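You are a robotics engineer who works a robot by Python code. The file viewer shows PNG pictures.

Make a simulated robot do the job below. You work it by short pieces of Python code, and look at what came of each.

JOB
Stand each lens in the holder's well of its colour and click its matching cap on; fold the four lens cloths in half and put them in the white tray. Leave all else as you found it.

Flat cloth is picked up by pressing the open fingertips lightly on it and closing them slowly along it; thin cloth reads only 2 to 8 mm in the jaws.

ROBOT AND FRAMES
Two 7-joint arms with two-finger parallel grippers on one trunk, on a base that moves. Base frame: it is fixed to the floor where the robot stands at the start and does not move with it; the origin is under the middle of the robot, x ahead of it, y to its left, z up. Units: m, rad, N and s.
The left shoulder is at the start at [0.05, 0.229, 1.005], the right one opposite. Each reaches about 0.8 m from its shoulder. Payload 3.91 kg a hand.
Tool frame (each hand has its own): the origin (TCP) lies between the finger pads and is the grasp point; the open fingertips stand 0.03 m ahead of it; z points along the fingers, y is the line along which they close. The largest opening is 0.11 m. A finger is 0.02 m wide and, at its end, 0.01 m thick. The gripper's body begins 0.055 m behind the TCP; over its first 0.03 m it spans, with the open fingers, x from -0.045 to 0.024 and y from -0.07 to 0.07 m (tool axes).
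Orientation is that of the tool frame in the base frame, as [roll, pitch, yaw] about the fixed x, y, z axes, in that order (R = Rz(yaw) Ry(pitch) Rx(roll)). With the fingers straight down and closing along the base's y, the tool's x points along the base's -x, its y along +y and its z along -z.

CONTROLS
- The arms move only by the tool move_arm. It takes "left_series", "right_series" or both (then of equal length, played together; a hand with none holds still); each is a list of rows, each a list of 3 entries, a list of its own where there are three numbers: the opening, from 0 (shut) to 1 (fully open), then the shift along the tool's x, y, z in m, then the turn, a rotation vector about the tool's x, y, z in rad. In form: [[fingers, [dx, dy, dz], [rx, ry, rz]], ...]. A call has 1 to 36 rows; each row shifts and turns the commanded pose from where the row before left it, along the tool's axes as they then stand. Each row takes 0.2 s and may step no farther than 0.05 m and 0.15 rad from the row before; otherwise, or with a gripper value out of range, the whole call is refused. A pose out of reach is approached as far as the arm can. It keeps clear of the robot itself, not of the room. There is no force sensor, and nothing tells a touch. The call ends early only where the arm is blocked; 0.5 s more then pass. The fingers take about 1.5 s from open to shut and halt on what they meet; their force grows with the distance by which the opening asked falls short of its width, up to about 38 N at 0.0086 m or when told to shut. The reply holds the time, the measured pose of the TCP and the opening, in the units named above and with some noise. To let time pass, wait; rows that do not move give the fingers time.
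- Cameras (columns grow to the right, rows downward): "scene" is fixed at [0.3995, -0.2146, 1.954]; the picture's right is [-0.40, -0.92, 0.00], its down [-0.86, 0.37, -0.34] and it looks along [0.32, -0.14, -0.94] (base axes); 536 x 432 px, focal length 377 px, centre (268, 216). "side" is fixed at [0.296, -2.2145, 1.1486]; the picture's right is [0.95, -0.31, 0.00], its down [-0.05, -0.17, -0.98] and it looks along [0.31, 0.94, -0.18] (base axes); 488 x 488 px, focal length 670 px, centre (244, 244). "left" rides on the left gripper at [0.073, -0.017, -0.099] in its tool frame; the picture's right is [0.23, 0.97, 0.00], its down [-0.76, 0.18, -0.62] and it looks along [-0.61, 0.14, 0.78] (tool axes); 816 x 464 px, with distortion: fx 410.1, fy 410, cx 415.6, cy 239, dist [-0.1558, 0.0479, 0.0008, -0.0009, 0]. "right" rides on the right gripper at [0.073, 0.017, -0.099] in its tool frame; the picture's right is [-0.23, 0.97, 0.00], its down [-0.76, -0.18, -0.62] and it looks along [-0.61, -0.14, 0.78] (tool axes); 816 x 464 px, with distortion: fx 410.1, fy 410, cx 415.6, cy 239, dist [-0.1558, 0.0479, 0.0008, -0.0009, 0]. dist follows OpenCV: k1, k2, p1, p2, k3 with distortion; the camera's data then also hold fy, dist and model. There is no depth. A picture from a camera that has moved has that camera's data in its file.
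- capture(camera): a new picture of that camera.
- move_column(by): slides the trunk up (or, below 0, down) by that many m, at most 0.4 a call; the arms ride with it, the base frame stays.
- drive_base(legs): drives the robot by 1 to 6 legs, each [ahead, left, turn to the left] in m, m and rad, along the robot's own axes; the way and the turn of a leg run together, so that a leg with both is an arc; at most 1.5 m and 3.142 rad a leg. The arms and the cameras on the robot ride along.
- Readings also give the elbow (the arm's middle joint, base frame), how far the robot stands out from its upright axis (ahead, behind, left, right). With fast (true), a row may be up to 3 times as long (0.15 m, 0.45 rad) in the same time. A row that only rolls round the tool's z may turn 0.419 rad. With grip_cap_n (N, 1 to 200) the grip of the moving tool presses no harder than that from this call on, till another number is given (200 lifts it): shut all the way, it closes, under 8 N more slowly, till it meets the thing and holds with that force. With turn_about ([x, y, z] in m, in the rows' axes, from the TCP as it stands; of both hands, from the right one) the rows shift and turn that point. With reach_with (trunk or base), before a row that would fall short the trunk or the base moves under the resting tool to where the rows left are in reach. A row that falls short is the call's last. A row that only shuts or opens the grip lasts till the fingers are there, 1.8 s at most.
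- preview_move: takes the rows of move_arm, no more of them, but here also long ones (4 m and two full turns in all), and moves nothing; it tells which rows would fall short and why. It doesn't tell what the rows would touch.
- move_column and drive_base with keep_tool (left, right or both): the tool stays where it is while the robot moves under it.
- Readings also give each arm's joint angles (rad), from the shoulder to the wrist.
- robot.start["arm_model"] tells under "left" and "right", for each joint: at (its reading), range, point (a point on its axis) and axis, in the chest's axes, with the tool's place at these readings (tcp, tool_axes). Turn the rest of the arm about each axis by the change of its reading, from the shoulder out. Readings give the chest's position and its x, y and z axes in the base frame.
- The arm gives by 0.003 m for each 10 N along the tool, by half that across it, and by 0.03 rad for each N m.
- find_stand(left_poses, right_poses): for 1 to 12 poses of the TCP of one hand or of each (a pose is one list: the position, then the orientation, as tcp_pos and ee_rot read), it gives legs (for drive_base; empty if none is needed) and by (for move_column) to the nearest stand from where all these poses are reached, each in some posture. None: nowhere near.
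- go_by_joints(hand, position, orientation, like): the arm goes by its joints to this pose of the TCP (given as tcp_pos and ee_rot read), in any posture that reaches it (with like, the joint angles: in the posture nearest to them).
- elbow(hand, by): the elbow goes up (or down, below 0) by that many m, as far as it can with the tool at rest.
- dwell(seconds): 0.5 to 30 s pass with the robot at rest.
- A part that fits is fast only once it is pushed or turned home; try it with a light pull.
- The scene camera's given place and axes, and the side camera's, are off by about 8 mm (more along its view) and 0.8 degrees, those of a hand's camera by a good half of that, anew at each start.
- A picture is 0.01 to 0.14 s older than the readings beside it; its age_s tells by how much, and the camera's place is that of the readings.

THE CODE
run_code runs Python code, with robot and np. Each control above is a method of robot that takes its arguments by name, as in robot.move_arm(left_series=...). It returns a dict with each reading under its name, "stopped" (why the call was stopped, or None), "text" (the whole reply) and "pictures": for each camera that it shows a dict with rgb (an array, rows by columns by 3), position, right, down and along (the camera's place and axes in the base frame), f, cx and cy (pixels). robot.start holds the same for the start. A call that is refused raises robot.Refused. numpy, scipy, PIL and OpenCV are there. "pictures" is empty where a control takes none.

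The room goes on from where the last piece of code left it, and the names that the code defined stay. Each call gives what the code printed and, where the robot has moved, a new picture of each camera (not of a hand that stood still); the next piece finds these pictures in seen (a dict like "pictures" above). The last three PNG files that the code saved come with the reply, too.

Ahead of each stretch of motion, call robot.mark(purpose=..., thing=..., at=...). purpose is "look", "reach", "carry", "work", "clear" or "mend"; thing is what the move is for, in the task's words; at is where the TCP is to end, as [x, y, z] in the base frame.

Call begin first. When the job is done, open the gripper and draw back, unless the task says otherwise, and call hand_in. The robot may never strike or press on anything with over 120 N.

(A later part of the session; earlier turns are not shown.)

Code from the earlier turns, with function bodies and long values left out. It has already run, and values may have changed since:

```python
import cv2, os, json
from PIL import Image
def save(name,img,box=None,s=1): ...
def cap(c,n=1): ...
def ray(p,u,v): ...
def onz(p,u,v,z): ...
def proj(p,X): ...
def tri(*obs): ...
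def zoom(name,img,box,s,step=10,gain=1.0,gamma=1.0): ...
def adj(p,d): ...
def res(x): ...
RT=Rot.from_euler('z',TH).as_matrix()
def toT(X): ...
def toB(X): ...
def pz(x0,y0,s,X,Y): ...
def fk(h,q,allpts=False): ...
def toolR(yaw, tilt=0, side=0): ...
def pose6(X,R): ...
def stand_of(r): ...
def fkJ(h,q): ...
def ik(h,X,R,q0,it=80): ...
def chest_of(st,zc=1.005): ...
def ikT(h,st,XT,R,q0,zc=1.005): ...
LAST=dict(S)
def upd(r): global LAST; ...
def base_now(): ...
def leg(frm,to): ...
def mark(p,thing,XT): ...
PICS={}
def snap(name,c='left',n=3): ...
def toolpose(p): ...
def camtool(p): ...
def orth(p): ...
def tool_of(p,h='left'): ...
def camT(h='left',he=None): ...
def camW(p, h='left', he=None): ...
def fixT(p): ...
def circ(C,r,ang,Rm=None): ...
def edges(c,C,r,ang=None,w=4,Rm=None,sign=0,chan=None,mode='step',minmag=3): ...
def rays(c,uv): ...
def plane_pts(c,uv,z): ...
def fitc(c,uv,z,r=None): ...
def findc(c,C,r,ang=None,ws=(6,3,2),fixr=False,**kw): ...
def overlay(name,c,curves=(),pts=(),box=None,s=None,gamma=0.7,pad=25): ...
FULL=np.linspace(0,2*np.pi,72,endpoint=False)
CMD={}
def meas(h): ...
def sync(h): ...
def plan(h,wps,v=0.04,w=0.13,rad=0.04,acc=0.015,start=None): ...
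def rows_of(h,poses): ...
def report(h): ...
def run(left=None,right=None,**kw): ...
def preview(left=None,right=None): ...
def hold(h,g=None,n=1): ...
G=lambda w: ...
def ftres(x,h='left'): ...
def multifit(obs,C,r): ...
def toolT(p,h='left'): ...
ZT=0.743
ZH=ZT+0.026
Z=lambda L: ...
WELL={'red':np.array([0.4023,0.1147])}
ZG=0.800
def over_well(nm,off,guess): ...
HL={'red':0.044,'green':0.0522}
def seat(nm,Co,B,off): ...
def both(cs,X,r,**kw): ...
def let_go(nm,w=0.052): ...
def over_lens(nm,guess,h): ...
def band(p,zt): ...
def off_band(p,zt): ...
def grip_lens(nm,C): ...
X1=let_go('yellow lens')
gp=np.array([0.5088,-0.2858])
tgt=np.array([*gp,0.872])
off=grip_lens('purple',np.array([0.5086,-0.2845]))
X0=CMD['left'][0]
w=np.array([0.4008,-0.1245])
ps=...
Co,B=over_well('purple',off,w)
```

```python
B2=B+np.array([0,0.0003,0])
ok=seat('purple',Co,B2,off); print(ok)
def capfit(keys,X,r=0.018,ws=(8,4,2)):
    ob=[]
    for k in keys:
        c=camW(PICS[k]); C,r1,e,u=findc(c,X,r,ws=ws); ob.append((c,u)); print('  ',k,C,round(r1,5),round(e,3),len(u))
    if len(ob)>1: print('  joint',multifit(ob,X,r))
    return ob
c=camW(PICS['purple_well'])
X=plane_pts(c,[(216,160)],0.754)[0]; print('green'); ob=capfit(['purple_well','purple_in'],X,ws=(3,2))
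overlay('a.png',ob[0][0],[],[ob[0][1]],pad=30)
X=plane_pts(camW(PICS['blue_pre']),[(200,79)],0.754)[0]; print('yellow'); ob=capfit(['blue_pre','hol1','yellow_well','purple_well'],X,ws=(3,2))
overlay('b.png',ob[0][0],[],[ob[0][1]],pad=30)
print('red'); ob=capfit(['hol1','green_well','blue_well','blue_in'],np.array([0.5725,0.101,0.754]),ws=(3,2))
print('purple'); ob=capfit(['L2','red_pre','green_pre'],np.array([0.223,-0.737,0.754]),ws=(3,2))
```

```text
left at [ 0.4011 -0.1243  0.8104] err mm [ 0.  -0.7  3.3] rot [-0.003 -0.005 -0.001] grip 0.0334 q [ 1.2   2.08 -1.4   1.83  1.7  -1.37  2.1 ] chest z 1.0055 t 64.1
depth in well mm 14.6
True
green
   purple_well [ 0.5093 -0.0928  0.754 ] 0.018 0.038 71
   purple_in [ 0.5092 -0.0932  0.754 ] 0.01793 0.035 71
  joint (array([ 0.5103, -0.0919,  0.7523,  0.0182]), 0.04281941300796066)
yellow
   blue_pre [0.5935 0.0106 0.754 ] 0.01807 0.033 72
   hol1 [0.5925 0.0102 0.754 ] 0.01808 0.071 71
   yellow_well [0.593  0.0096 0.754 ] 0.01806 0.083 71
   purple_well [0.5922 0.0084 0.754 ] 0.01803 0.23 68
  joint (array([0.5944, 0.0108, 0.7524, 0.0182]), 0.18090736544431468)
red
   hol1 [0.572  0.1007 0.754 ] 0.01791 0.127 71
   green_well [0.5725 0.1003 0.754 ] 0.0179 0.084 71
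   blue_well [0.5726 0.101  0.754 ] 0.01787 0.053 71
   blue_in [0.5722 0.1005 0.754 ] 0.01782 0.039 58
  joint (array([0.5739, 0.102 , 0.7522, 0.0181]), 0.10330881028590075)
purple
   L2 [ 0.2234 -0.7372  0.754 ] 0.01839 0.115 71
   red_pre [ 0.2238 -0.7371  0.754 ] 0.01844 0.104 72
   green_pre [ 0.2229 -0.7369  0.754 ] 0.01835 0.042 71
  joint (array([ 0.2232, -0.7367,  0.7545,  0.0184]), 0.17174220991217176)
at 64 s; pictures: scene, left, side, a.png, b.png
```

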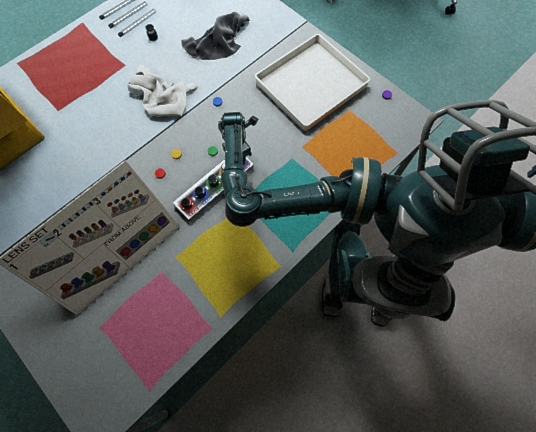

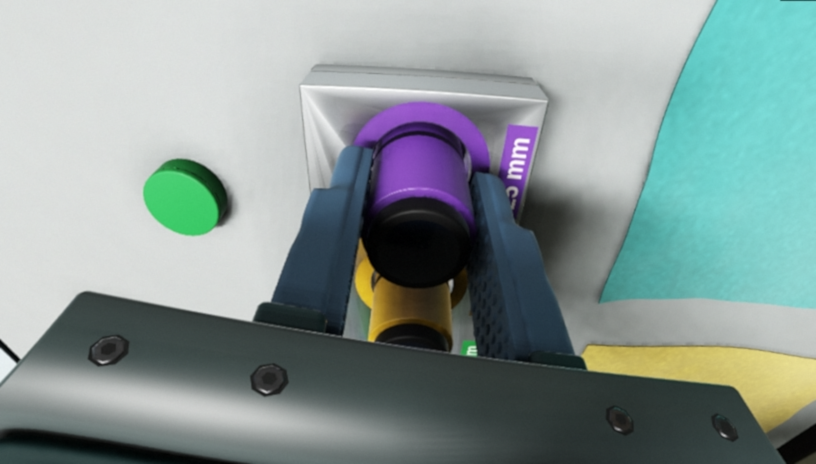

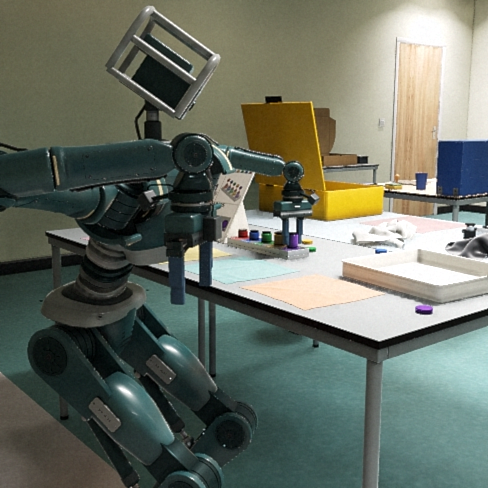

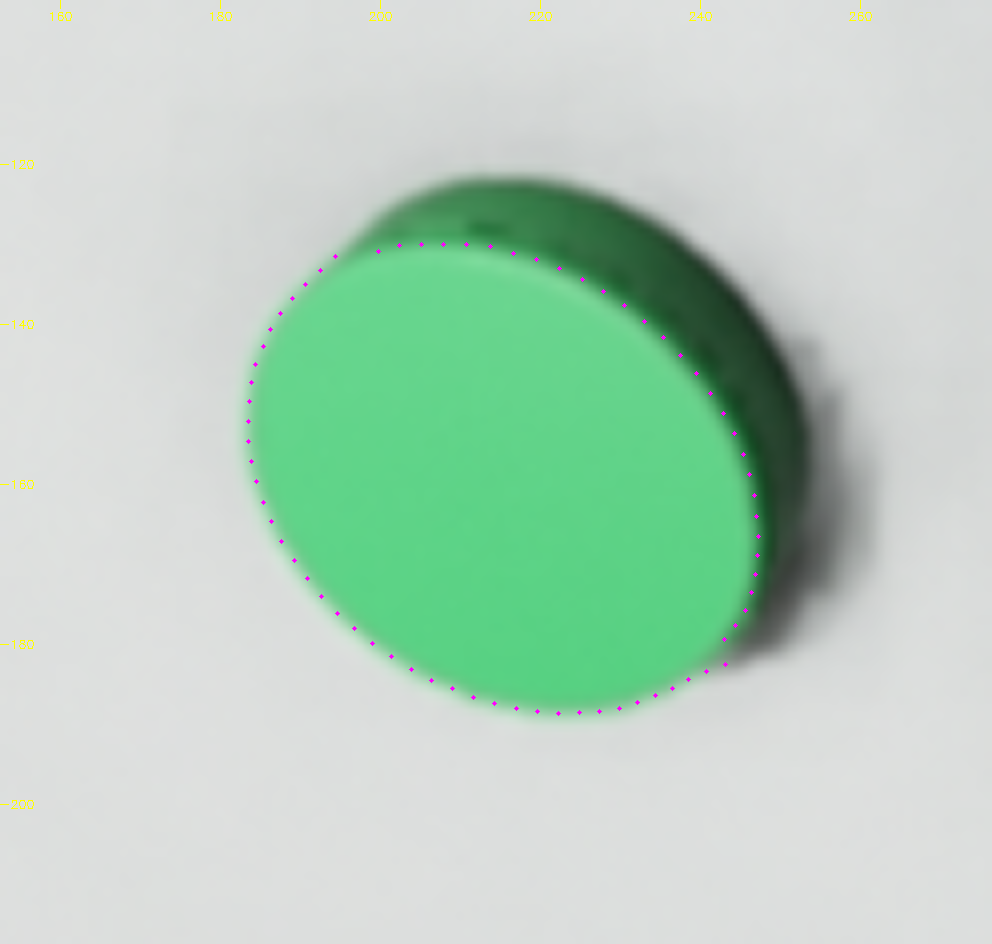

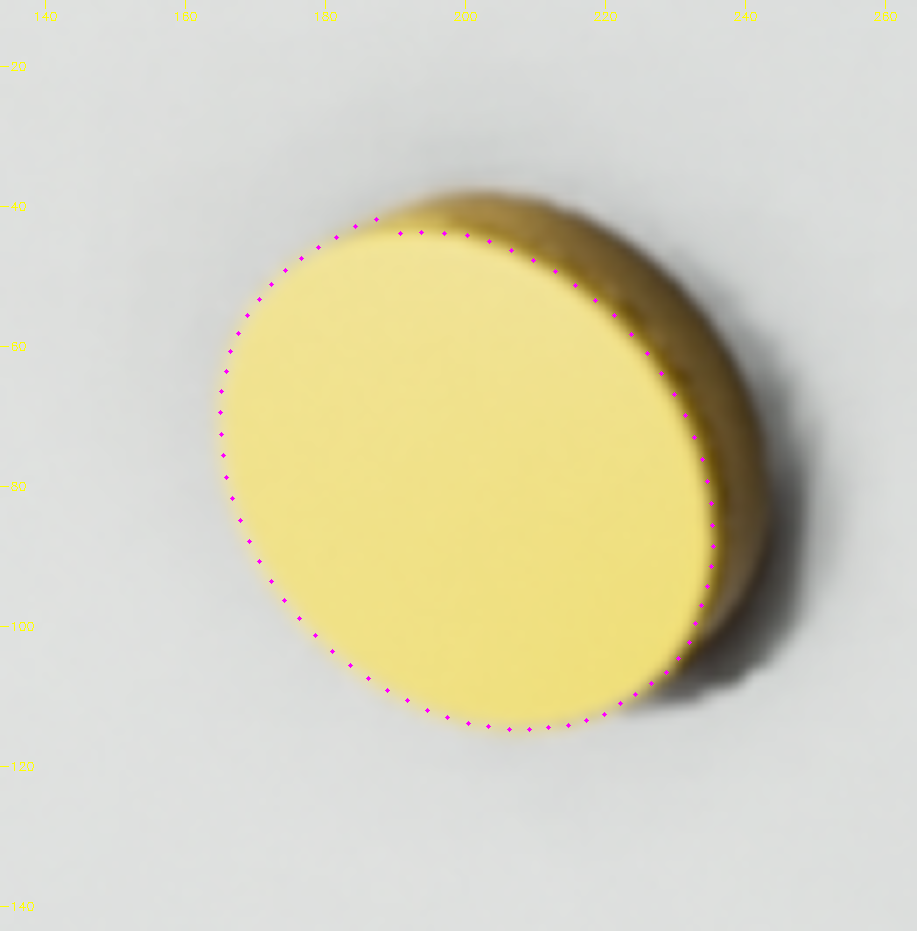

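```python
X1=let_go('purple lens')
gc=np.array([0.5103,-0.092]); tgt=np.array([*gc,0.822])
ps=plan('left',[(X1+[0,0,0.058],None,G(0.056)),(tgt+[-0.025,-0.008,0.042],toolR(74),None),(tgt,toolR(72),G(0.06))],v=0.04,w=0.14,rad=0.025)
preview(ps); mark('reach','green cap',[*gc,0.774]); run(ps)
p=snap('gcap_pre',n=3); print(toolT(p)[0])
ob=capfit(['purple_well','purple_in','gcap_pre'],np.array([*gc,0.7523]),ws=(3,2))
c=camW(p); zoom('a.png',p['rgb'],(360,70,480,190),8,gamma=0.7)
```

```text
left at [ 0.4011 -0.1244  0.8097] err mm [ 0.  -0.8 -0.7] rot [-0.003 -0.003 -0.002] grip 0.0524 q [ 1.2   2.08 -1.4   1.83  1.7  -1.37  2.1 ] chest z 1.0052 t 64.9
7 rows; every row is in reach
left at [ 0.5104 -0.0924  0.8219] err mm [ 0.1 -0.4 -0.1] rot [ 0.001 -0.002  0.001] grip 0.0604 q [ 1.15  1.82 -1.28  1.25  1.7  -1.49  1.66] chest z 1.0048 t 67.2
[ 0.5107 -0.0924  0.8216]
   purple_well [ 0.5103 -0.0919  0.7523] 0.01816 0.039 71
   purple_in [ 0.5103 -0.092   0.7523] 0.01814 0.036 71
   gcap_pre [ 0.5105 -0.0922  0.7523] 0.0182 0.056 70
  joint (array([ 0.5104, -0.0919,  0.7522,  0.0182]), 0.0867607377404659)
at 67 s; pictures: scene, left, side, a.png
```

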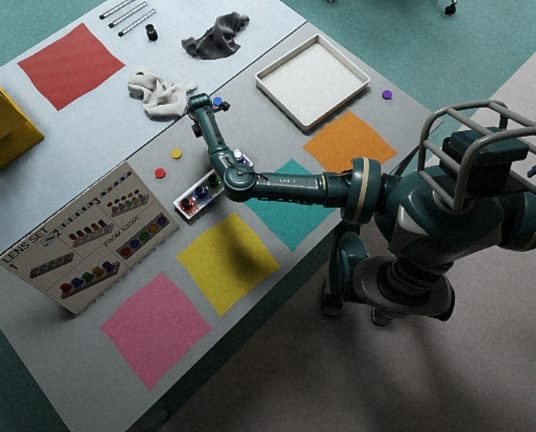

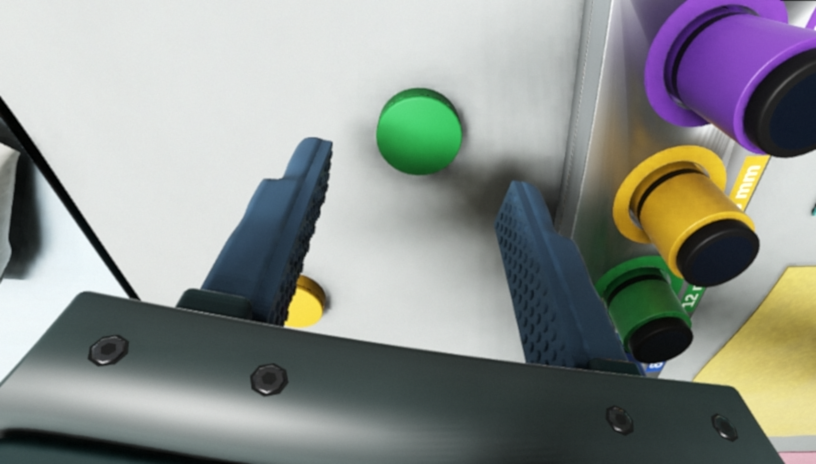

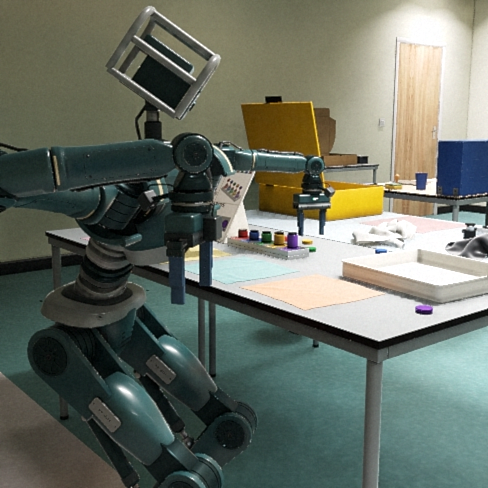

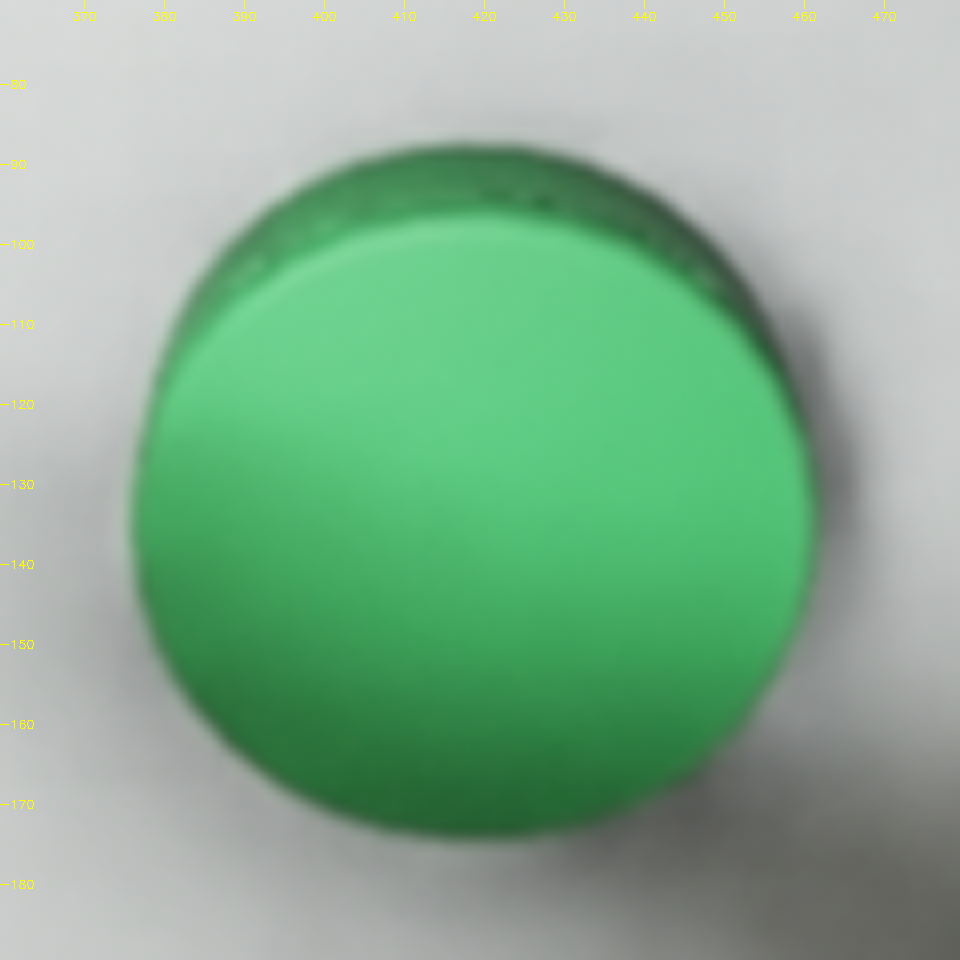

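```python
c=camW(PICS['gcap_pre']); yaw=72+180
for z in(0.741,0.742,0.743):
    C,r_,e,u=findc(c,[0.5105,-0.0922,z],0.0182,ang=np.radians(yaw+np.arange(-60,61,4)),ws=(2,2),fixr=True); print(C,e)
cc=camW(PICS['purple_well'])
for z in(0.741,0.742,0.743):
    C,r_,e,u=findc(cc,[0.5103,-0.0919,z],0.0182,ang=np.radians(215+np.arange(-60,30,4)),ws=(2,2),fixr=True); print(' ',C,e)
zy=0.753+0.056
X=plane_pts(c,[(722,257)],zy)[0]; Cy,r_,e,u=findc(c,X,0.0114,ws=(3,2),minmag=0.5); print('yellow glass',Cy,r_,e)
Cy[:2]=Cy[:2]
overlay('a.png',c,[circ(Cy,0.0114,FULL),circ(Cy-[0,0,0.001],0.0145,FULL),circ(Cy-[0,0,0.006],0.0145,FULL),circ(Cy-[0,0,0.008],0.017,FULL)],[],pad=25,gamma=0.6)
ps=plan('left',[([0.5103,-0.0919,0.7740],None,G(0.052))],v=0.02,acc=0.01)
run(ps)
```

```text
[ 0.5105 -0.0922  0.741 ] 0.03662442488392911
[ 0.5105 -0.0926  0.742 ] 0.025241172956415314
[ 0.5105 -0.0929  0.743 ] 0.014562015884206359
  [ 0.5105 -0.0914  0.741 ] 0.039009614541788556
  [ 0.51   -0.0919  0.742 ] 0.04162266548433588
  [ 0.5096 -0.0924  0.743 ] 0.03351084822848446
yellow glass [ 0.3996 -0.0642  0.809 ] 0.012772469315249836 0.0893663839029047
left at [ 0.5104 -0.0927  0.7736] err mm [ 0.1 -0.8 -0.4] rot [ 0.002 -0.001  0.001] grip 0.0518 q [ 1.11  1.79 -1.4   1.24  1.76 -1.34  1.65] chest z 1.0048 t 68.4
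at 68 s; pictures: scene, left, side, a.png
```

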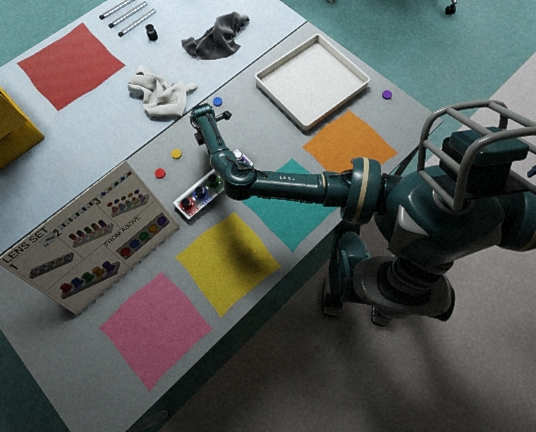

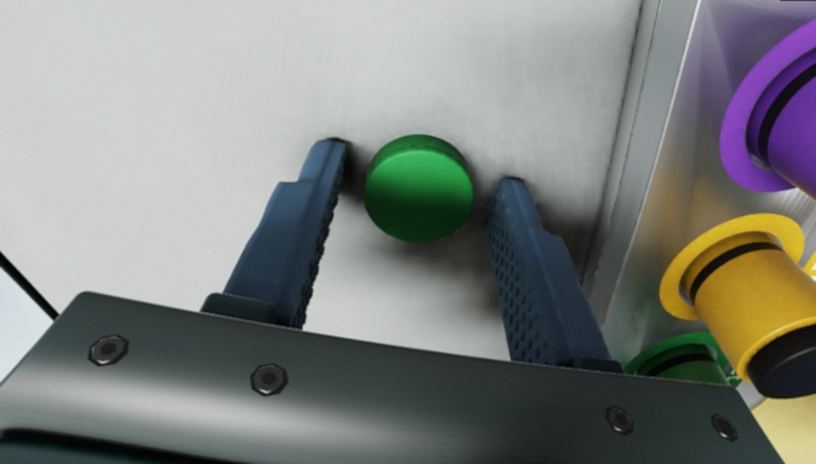

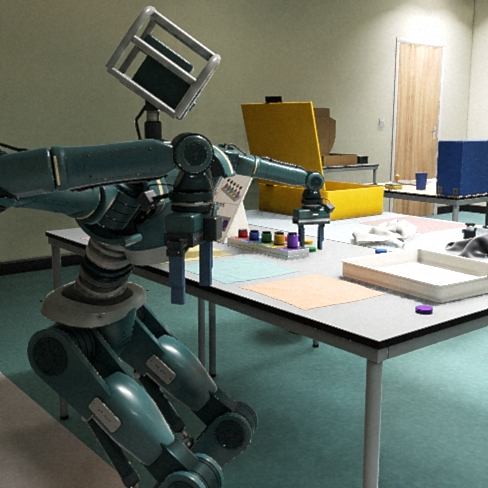

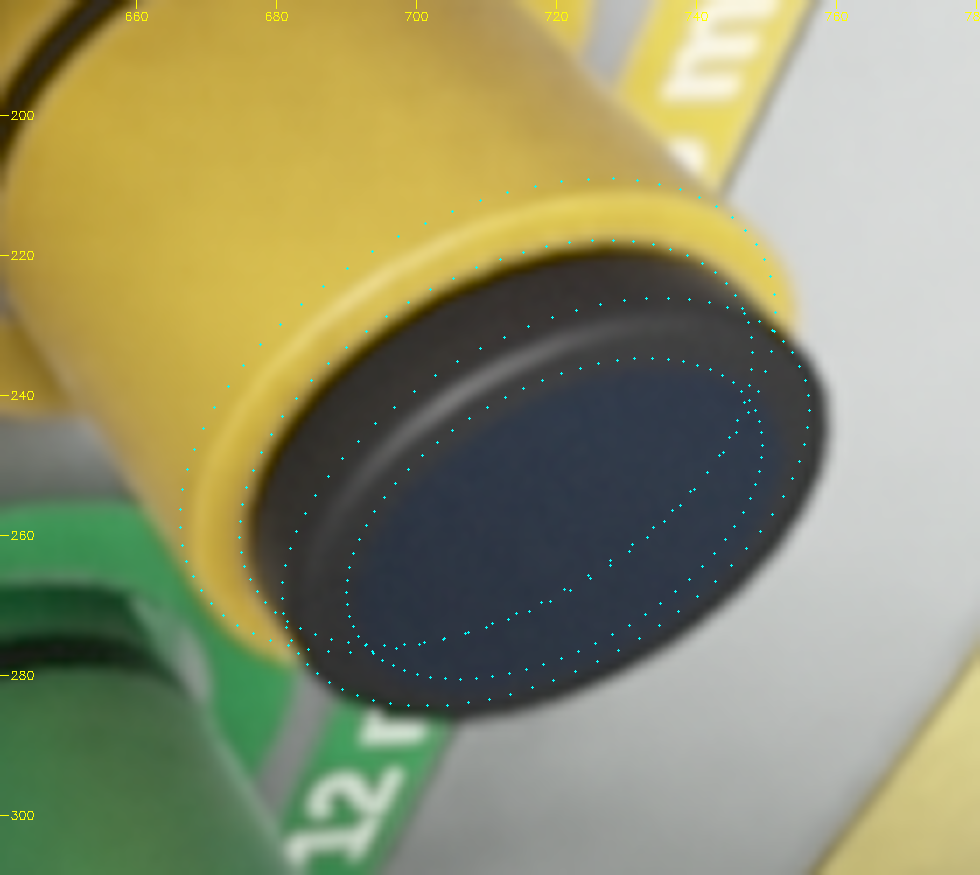

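```python
run(hold('left',0.0),grip_cap_n=36)
p=snap('gcap_grip',n=4); c=camW(p); X,R=toolT(p); print(X)
C,r_,e,u=findc(c,[0.5104,-0.092,0.7523],0.0182,ang=np.radians(np.r_[252+np.arange(-55,56,4),72+np.arange(-55,56,4)]),ws=(4,2)); print(C,r_,e,len(u))
offc=R.T@RT@(C-X); print(offc)
overlay('a.png',c,[circ(C,r_,FULL),circ(C-[0,0,0.011],r_,FULL)],[u],pad=30,gamma=0.6)
```

```text
left at [ 0.5103 -0.0927  0.7737] err mm [ 0.  -0.8 -0.3] rot [ 0.002 -0.001  0.001] grip 0.0359 q [ 1.11  1.79 -1.4   1.24  1.76 -1.34  1.65] chest z 1.0048 t 69.2
[ 0.5104 -0.0924  0.7738]
[ 0.5107 -0.0921  0.7523] 0.01818104534353272 0.033421224583839865 56
[-0.0004 -0.0002  0.0215]
at 69 s; pictures: scene, left, side, a.png
```

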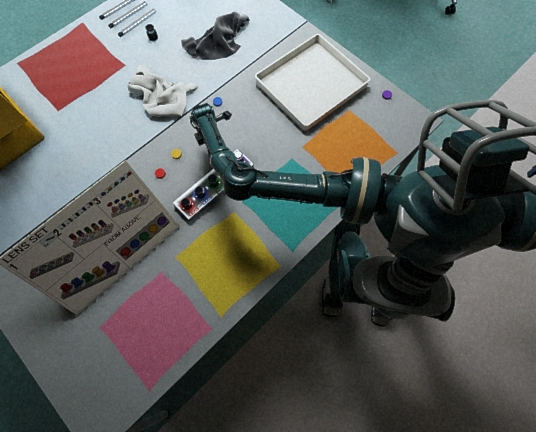

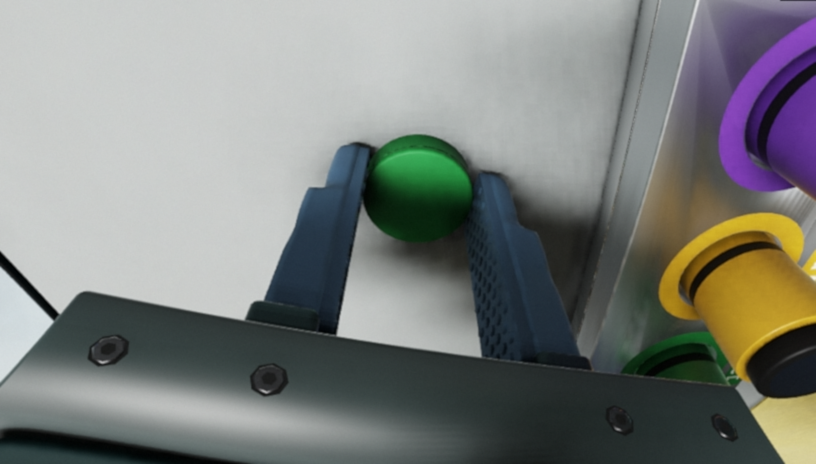

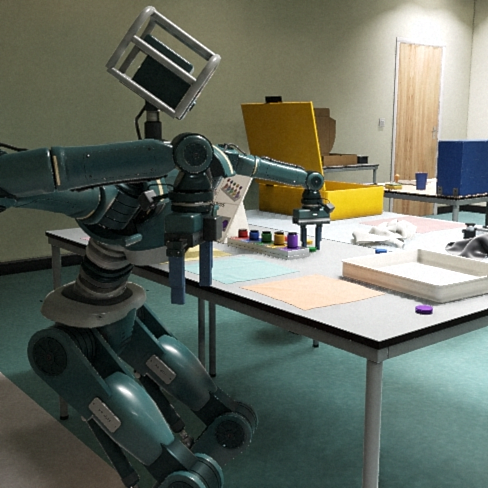

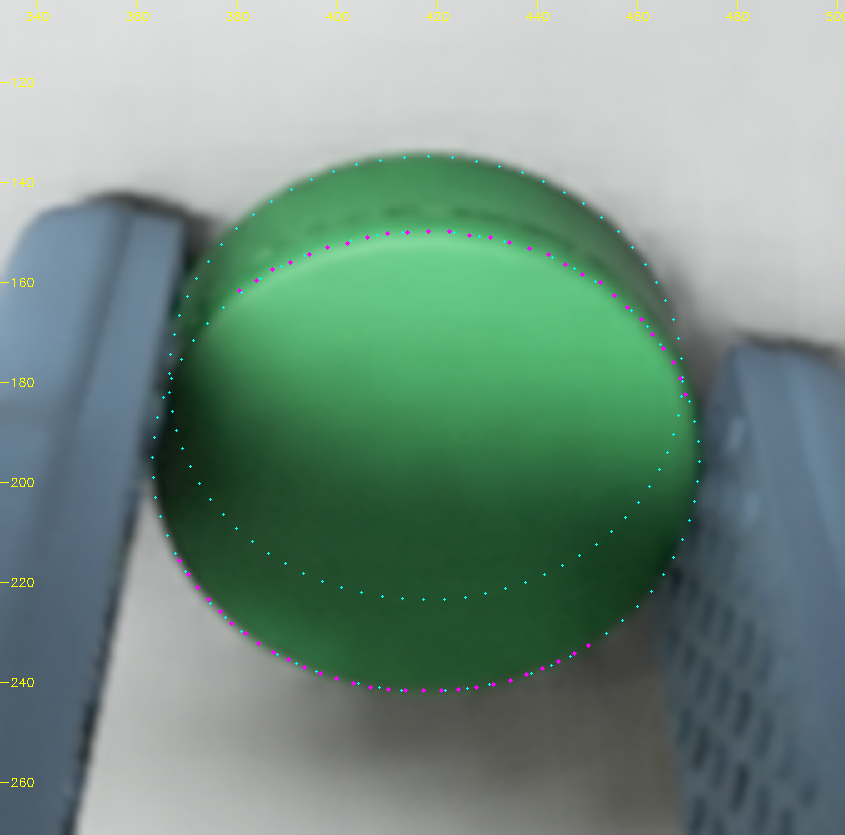

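```python
X0=CMD['left'][0]; w=WELL['green']; tgt=np.array([*w,0.892])
ps=plan('left',[(X0+[-0.004,0.004,0.105],toolR(76),None),(tgt,toolR(90),None)],v=0.04,w=0.14,rad=0.05)
preview(ps); mark('carry','green cap',[*w,0.832]); run(ps)
p=snap('gcap_over',n=4); c=camW(p); X,R=toolT(p); print(X)
zoom('a.png',p['rgb'],(350,50,490,260),5,gamma=0.6)
```

```text
8 rows; every row is in reach
left at [ 0.4018 -0.006   0.8914] err mm [ 0.3 -1.1 -0.6] rot [-0.004 -0.001  0.   ] grip 0.0359 q [ 1.26  2.26 -1.28  1.61  1.77 -1.61  1.91] chest z 1.0052 t 71.2
[ 0.4019 -0.0058  0.8913]
at 71 s; pictures: scene, left, side, a.png
```

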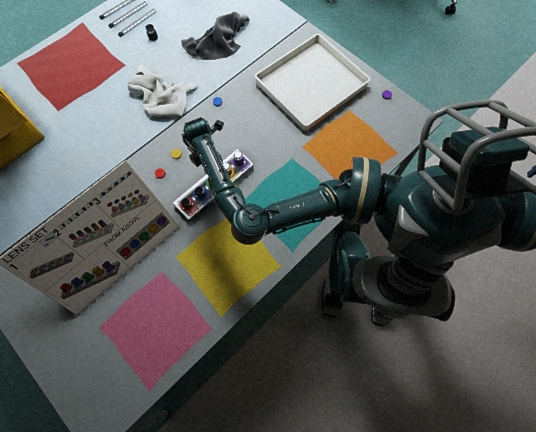

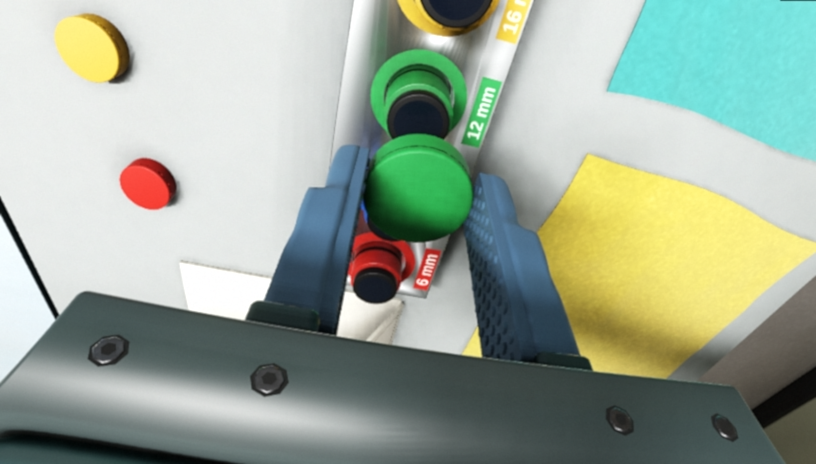

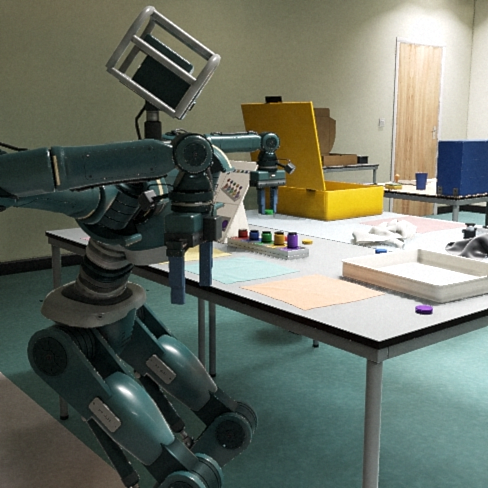

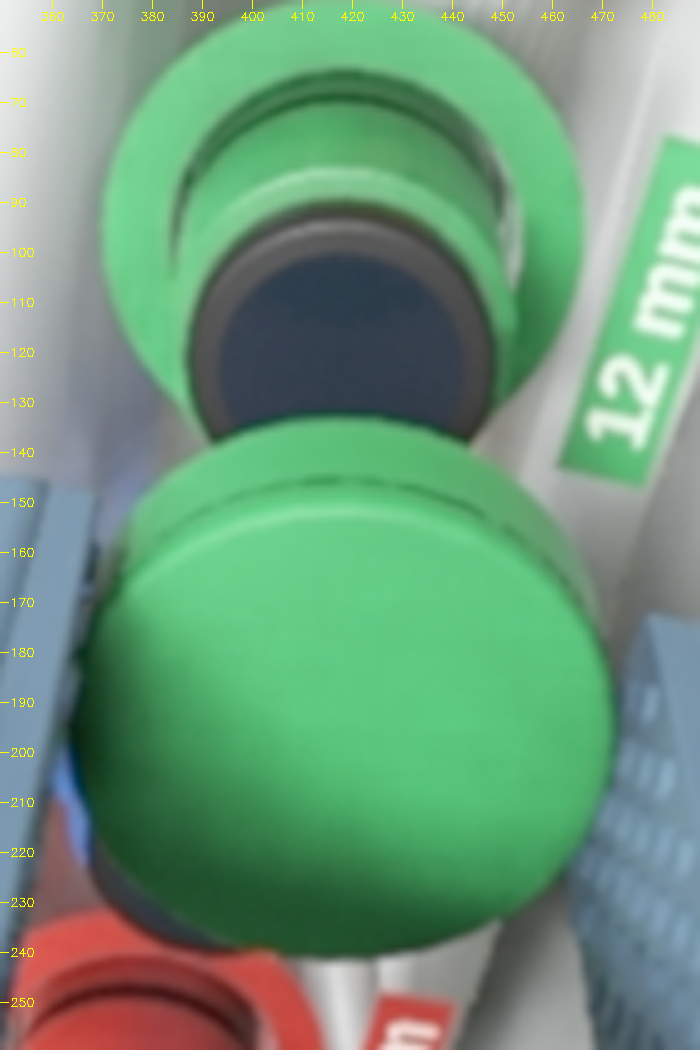

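```python
def head(R): return np.degrees(np.arctan2(*(RT.T@R[:,0])[[1,0]]))
def cap_in_hand(p,off):
    c=camW(p); X,R=toolT(p); C0=X+RT.T@R@off; y=head(R)
    C,r_,e,u=findc(c,C0,0.0182,ang=np.radians(np.r_[y+np.arange(-55,56,4),y+180+np.arange(-55,56,4)]),ws=(3,2),fixr=True)
    Cb,rb,eb,ub=findc(c,C-[0,0,0.0112],0.0182,ang=np.radians(y+np.arange(-50,51,4)),ws=(2,2),fixr=True)
    print('cap top',C,round(e,3),len(u),'free r',round(fitc(c,u,C[2])[1],5),'rim',Cb,round(eb,3)); return C,Cb,np.vstack([u,ub])
def lens_top(p,nm,span=95):
    c=camW(p); X,R=toolT(p); y=head(R); z=0.753+HL[nm]
    Cw,rw,ew,uw=findc(c,[*WELL[nm],ZH],0.0259,ang=np.radians(y+np.arange(-80,81,5)),ws=(4,2),fixr=True)
    # base of the black collar first (strong edge), then the glass
    Ck,rk,ek,uk=findc(c,[*Cw[:2],z-0.006],0.0146,ang=np.radians(y+np.arange(-65,66,5)),ws=(4,2),fixr=True,sign=1)
    C,r_,e,u=findc(c,[*Ck[:2],z],0.01136,ang=np.radians(y+np.arange(-span,span+1,5)),ws=(2,1.5),fixr=True,minmag=0.4)
    print('ring',Cw,round(ew,3),'free r',round(fitc(c,uw,ZH)[1],5),'| collar',Ck,round(ek,3),'| glass',C,round(e,3),len(u),'free r',round(fitc(c,u,z)[1],5)); return C,Ck,np.vstack([uw,uk,u])
p=PICS['gcap_over']; cap_in_hand(PICS['gcap_grip'],offc)
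Cc,Cb,u1=cap_in_hand(p,offc); Cl,Ck,u2=lens_top(p,'green')
print('lens - cap mm',((Cl-Cb)*1000).round(2),((Cl-Cc)*1000).round(2))
overlay('a.png',camW(p),[],[u1,u2],pad=20,gamma=0.6)
```

```text
cap top [ 0.5106 -0.0921  0.7523] 0.041 56 free r 0.01818 rim [ 0.5107 -0.0922  0.7411] 0.026
cap top [ 0.402  -0.0056  0.8699] 0.122 51 free r 0.01809 rim [ 0.4023 -0.006   0.8587] 0.041
ring [ 0.4011 -0.0051  0.769 ] 0.045 free r 0.02576 | collar [ 0.4017 -0.005   0.7992] 0.07 | glass [ 0.4016 -0.0053  0.8052] 0.027 39 free r 0.01134
lens - cap mm [ -0.66   0.76 -53.46] [ -0.36   0.3  -64.66]
at 71 s; pictures: a.png
```

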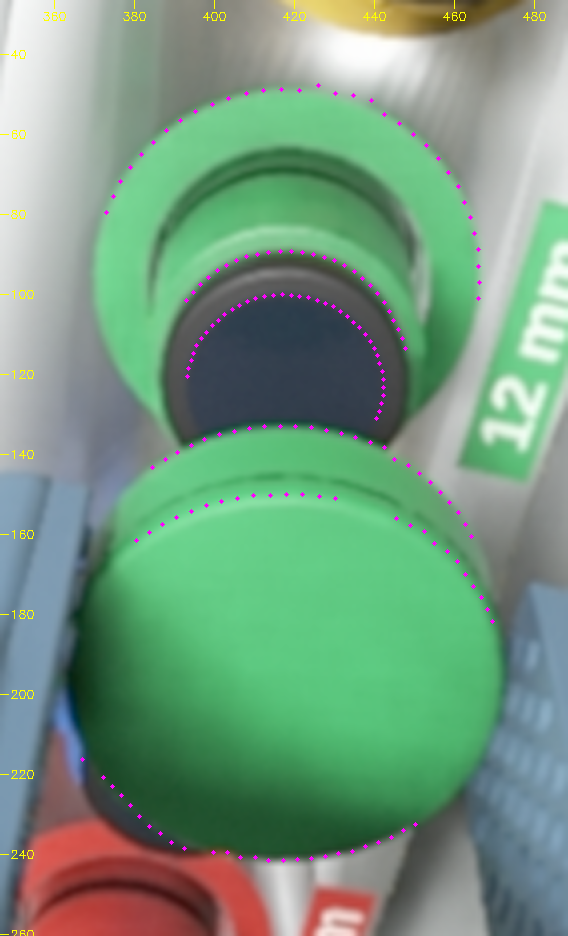

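```python
X=CMD['left'][0].copy(); X[:2]+=np.array([-0.0005,0.0006])
ps=plan('left',[([*X[:2],0.8400],None,None)],v=0.02,acc=0.01)
run(ps)
p=snap('gcap_mouth',n=3); print(toolT(p)[0]); Cc,Cb,u1=cap_in_hand(p,offc)
c=camW(p); Cw,rw,ew,uw=findc(c,[*WELL['green'],ZH],0.0259,ang=np.radians(270+np.arange(-80,81,5)),ws=(4,2),fixr=True); print('ring',Cw,ew)
overlay('a.png',c,[circ([0.4016,-0.0052,0.7992],0.0146,FULL)],[u1,uw],pad=20,gamma=0.6)
```

```text
left at [ 0.4009 -0.0051  0.8393] err mm [-0.2 -0.8 -0.7] rot [-0.004 -0.001 -0.002] grip 0.0359 q [ 1.3   2.26 -1.45  1.64  1.74 -1.47  1.92] chest z 1.0052 t 72.4
[ 0.401  -0.0051  0.8392]
cap top [ 0.401  -0.0049  0.8177] 0.07 55 free r 0.01813 rim [ 0.401  -0.0054  0.8065] 0.198
ring [ 0.4015 -0.005   0.769 ] 0.04101363796718549
at 72 s; pictures: scene, left, side, a.png
```

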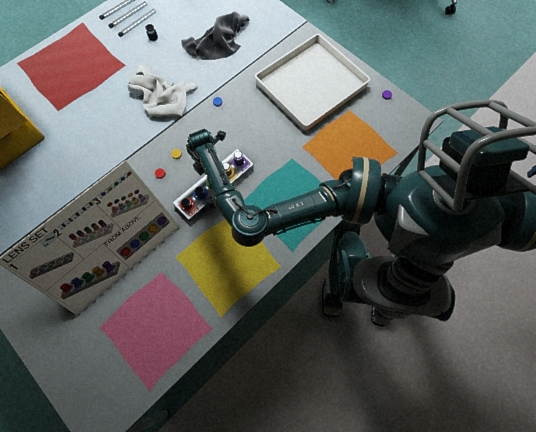

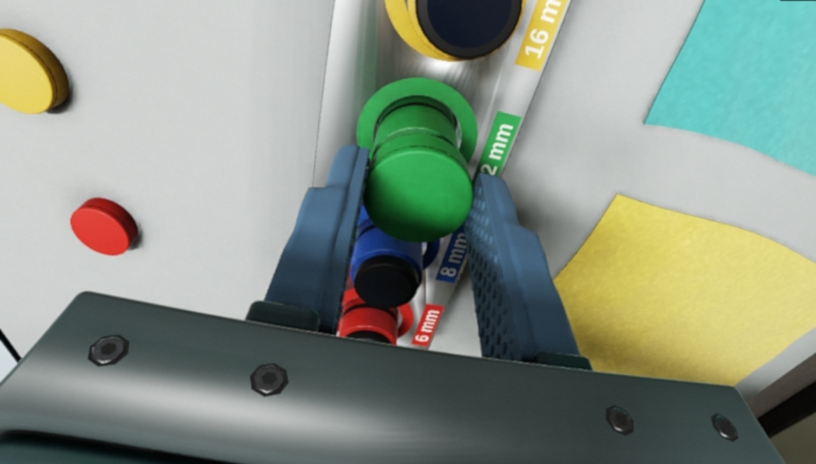

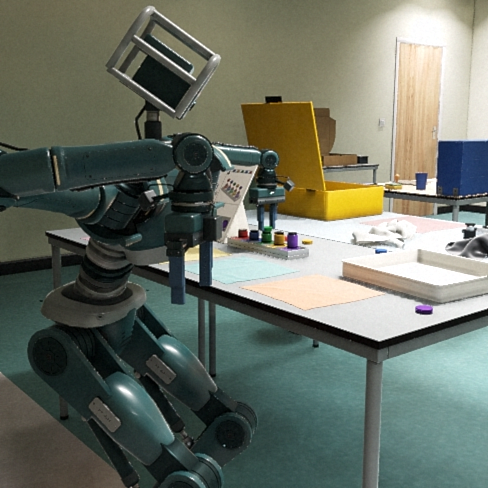

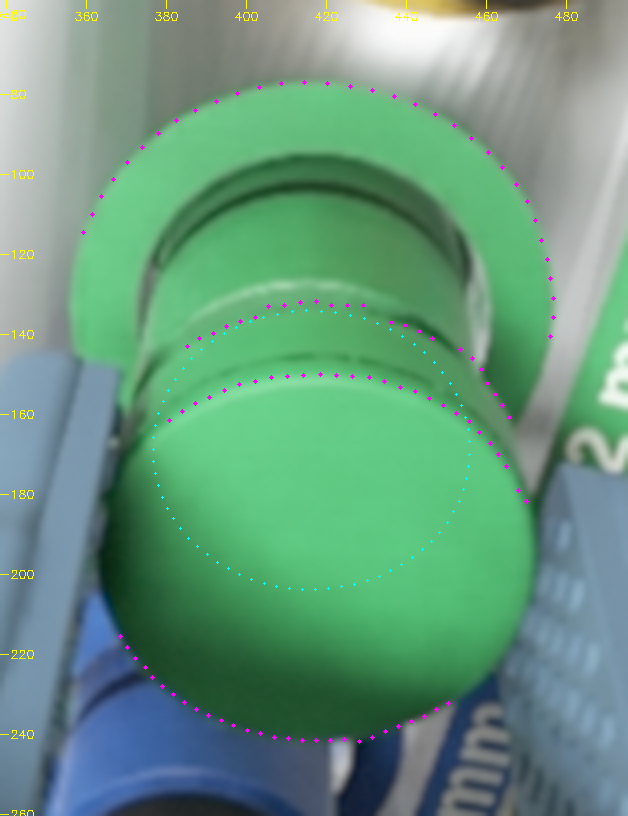

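```python
X=CMD['left'][0].copy(); X[0]+=0.0008
mark('work','green cap',[*X[:2],0.831])
ps=[(X+[0,0,-dz],CMD['left'][1],0.0) for dz in(0.001,0.005,0.009,0.012,0.0145)]
run(ps)
p=snap('gcap_press',n=3); print(toolT(p)[0]); Cc,Cb,u1=cap_in_hand(p,offc)
overlay('a.png',camW(p),[],[u1],pad=55,gamma=0.6)
```

```text
left at [ 0.4017 -0.0052  0.8306] err mm [-0.2 -0.9  5.1] rot [-0.002 -0.002  0.   ] grip 0.0359 q [ 1.32  2.25 -1.48  1.63  1.72 -1.45  1.92] chest z 1.0049 t 73.7
[ 0.4016 -0.0052  0.8305]
cap top [ 0.4017 -0.005   0.8091] 0.083 54 free r 0.01814 rim [ 0.4017 -0.0054  0.7979] 0.026
at 74 s; pictures: scene, left, side, a.png
```

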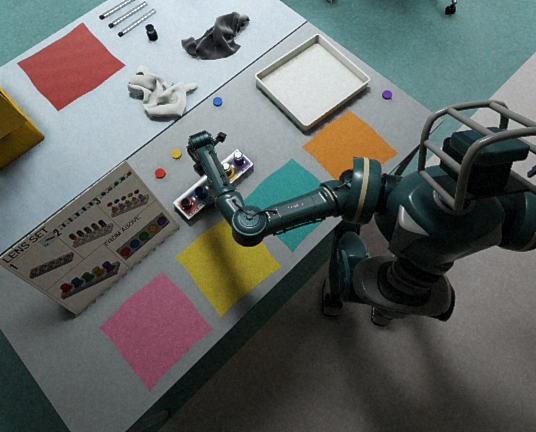

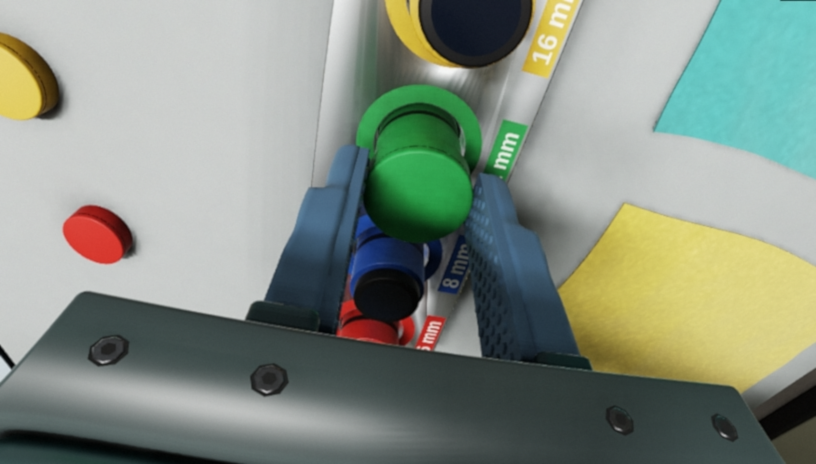

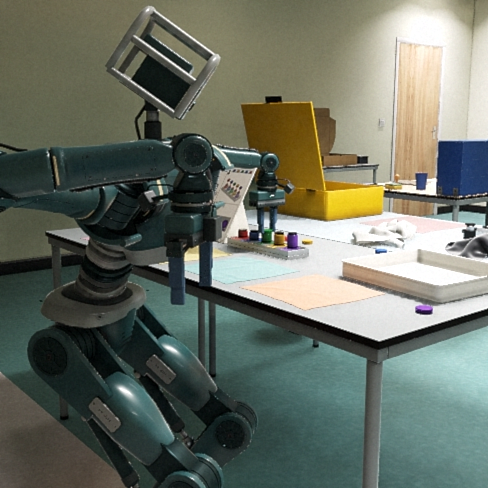

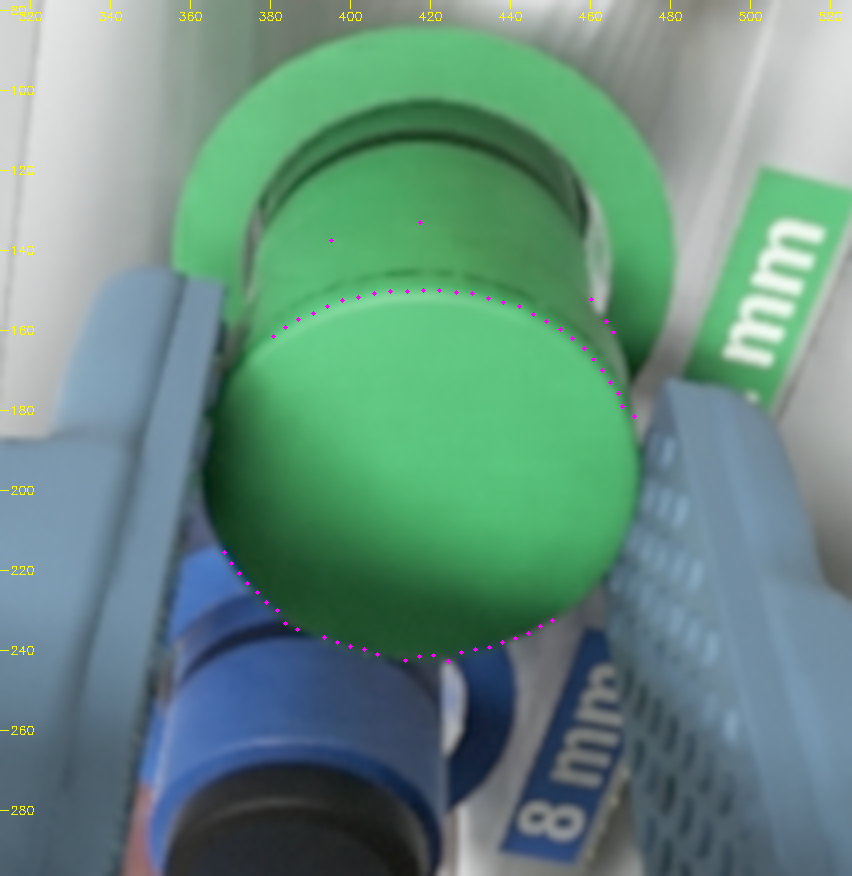

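```python
X,R,g=CMD['left']; X=X.copy(); X[2]=0.8305
run([(X,R,0.0),(X+[0,0,0.0055],R,0.0)])
p=snap('gcap_pull',n=3); print(toolT(p)[0])
def side_by_side(name,keys,box=(340,70,500,260),s=4,gamma=0.6):
    ims=[]
    for k in keys: zoom('t.png',PICS[k]['rgb'],box,s,step=20,gamma=gamma); ims.append(np.array(Image.open('t.png')))
    os.remove('t.png'); Image.fromarray(np.hstack(ims)).save(name)
side_by_side('a.png',['gcap_press','gcap_pull'])
for k in('gcap_press','gcap_pull'):
    col=PICS[k]['rgb'][95:130,414:421].mean((1,2)); print(k,col.round(0))
```

```text
left at [ 0.4019 -0.0055  0.8354] err mm [ 0.1 -1.2 -0.6] rot [-0.003 -0.001 -0.002] grip 0.0359 q [ 1.31  2.25 -1.46  1.63  1.73 -1.47  1.92] chest z 1.0047 t 74.6
[ 0.4019 -0.0053  0.8351]
gcap_press [91. 91. 90. 90. 89. 89. 86. 68. 42. 29. 33. 36. 38. 40. 40. 30. 18. 15. 33. 55. 61. 61. 61. 62. 63. 64. 64. 65. 66. 66. 67. 67. 67. 68. 69.]
gcap_pull [88. 87. 86. 77. 57. 37. 33. 36. 39. 42. 46. 49. 52. 54. 51. 37. 22. 19. 37. 61. 67. 66. 66. 67. 68. 69. 69. 69. 69. 69. 70. 69. 70. 71. 72.]
at 75 s; pictures: scene, left, side, a.png
```

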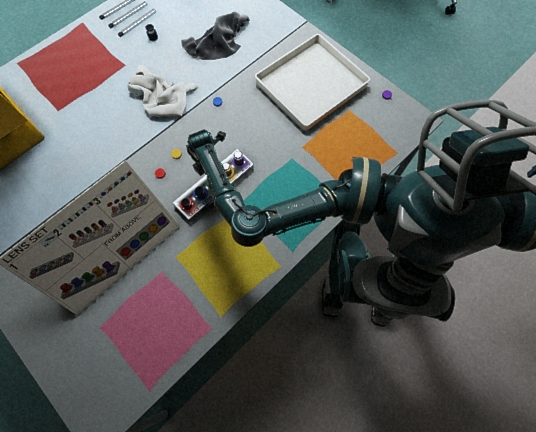

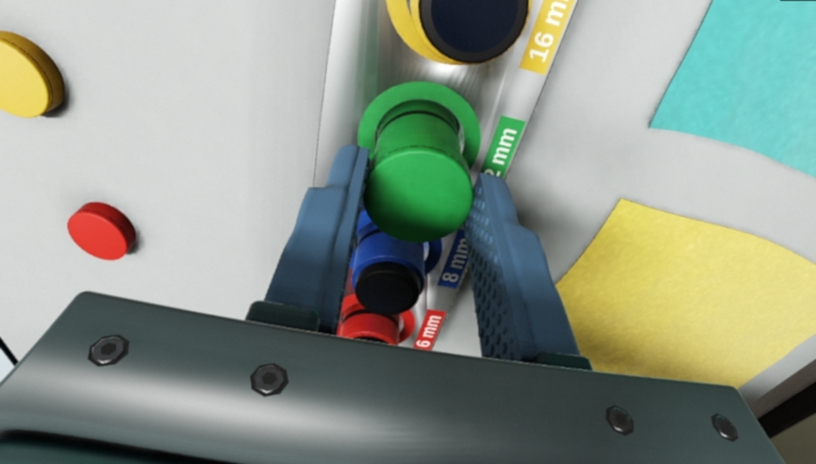

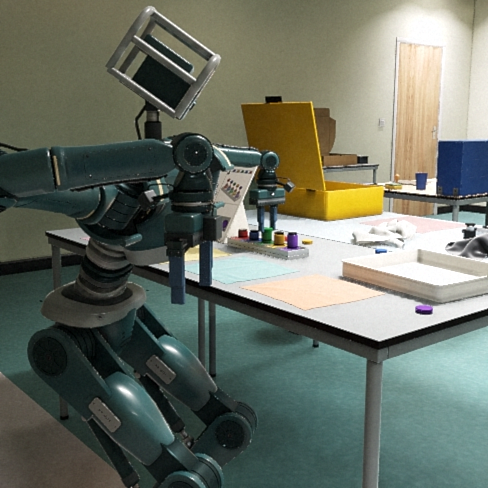

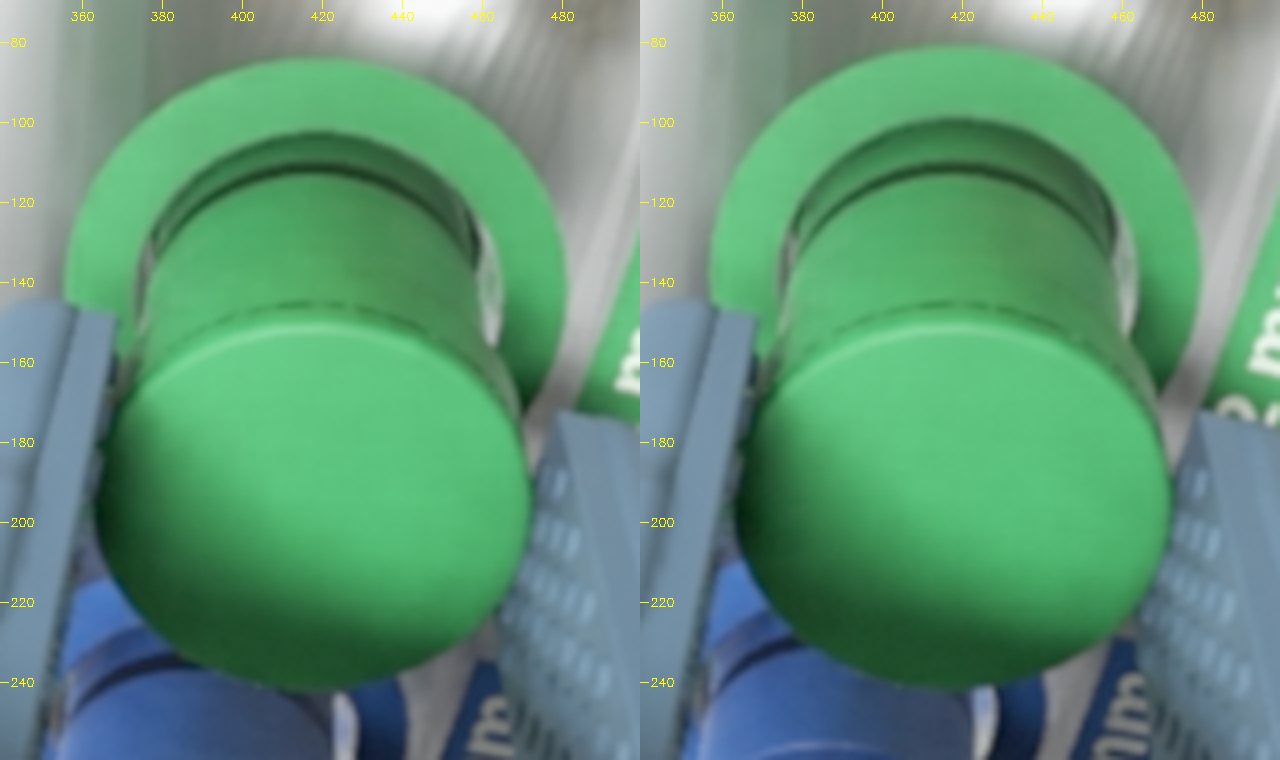

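```python
c=camW(PICS['red_well']); print('sign foot',plane_pts(c,[(132,151),(330,185)],0.742))
c=camW(PICS['blue_pre']); print('sign foot',plane_pts(c,[(386,281),(500,252),(660,213)],0.742))
X,R,g=CMD['left']; X=X.copy(); X[2]=0.8305
run([(X,R,0.0),(X-[0,0,0.0065],R,0.0)])
def tcp_for_cap(C,yaw,tilt,ztab):
    R=toolR(yaw,tilt); t=np.radians(tilt); hd=np.array([np.cos(np.radians(yaw)),np.sin(np.radians(yaw)),0])
    tip=np.array([C[0],C[1],ztab+0.002+0.01*np.sin(t)])+hd*0.009*np.sin(t)
    return tip-0.03*(RT.T@R[:,2]),R
def ease_open(nm,z,w=0.056):
    X,R,g=CMD['left']; X1=X.copy(); X1[2]=z
    mark('clear',nm,X1+[0,0,0.04]); run([(X1,R,0.0),(X1,R,G(w))]); return X1
X1=ease_open('green cap',0.8306)
yc=np.array([0.5944,0.0108,0.7524]); Xg,Rg=tcp_for_cap(yc,45,15,0.7413); tgt=Xg+[0,0,0.045]
ps=plan('left',[(X1+[0,0,0.035],None,None),(tgt+[-0.04,-0.004,0.04],toolR(52,12),G(0.06)),(tgt,Rg,None)],v=0.04,w=0.14,rad=0.025)
preview(ps); mark('reach','yellow cap',Xg); run(ps)
p=snap('ycap_pre',n=3); print(toolT(p)[0])
ob=capfit(['blue_pre','gcap_over','ycap_pre'],yc,ws=(4,2))
overlay('a.png',ob[-1][0],[],[ob[-1][1]],pad=30)
```

```text
sign foot [[0.5621 0.1793 0.742 ]
 [0.4408 0.177  0.742 ]]
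sign foot [[0.5609 0.1788 0.742 ]
 [0.4781 0.1782 0.742 ]
 [0.3696 0.18   0.742 ]]
left at [ 0.4015 -0.0056  0.8306] err mm [-0.4 -1.2  6.6] rot [-0.002 -0.004  0.   ] grip 0.0359 q [ 1.32  2.25 -1.48  1.64  1.72 -1.45  1.92] chest z 1.0052 t 75.3
left at [ 0.4016 -0.0056  0.8306] err mm [-0.3 -1.2 -0. ] rot [-0.002 -0.004  0.   ] grip 0.0559 q [ 1.31  2.25 -1.48  1.64  1.73 -1.45  1.92] chest z 1.0049 t 76.1
10 rows; every row is in reach
left at [0.5905 0.0057 0.8199] err mm [-0.1 -1.3  0. ] rot [-0.002  0.007  0.003] grip 0.0599 q [ 1.13  1.66 -1.23  0.77  1.47 -1.36  0.89] chest z 1.0049 t 78.5
[0.5904 0.0058 0.8195]
   blue_pre [0.5945 0.0107 0.7524] 0.01821 0.033 72
   gcap_over [0.5935 0.0104 0.7524] 0.01814 0.044 72
   ycap_pre [0.5941 0.0094 0.7524] 0.0182 0.078 70
  joint (array([0.5954, 0.0113, 0.7499, 0.0183]), 0.2163189098772049)
at 79 s; pictures: scene, left, side, a.png
```

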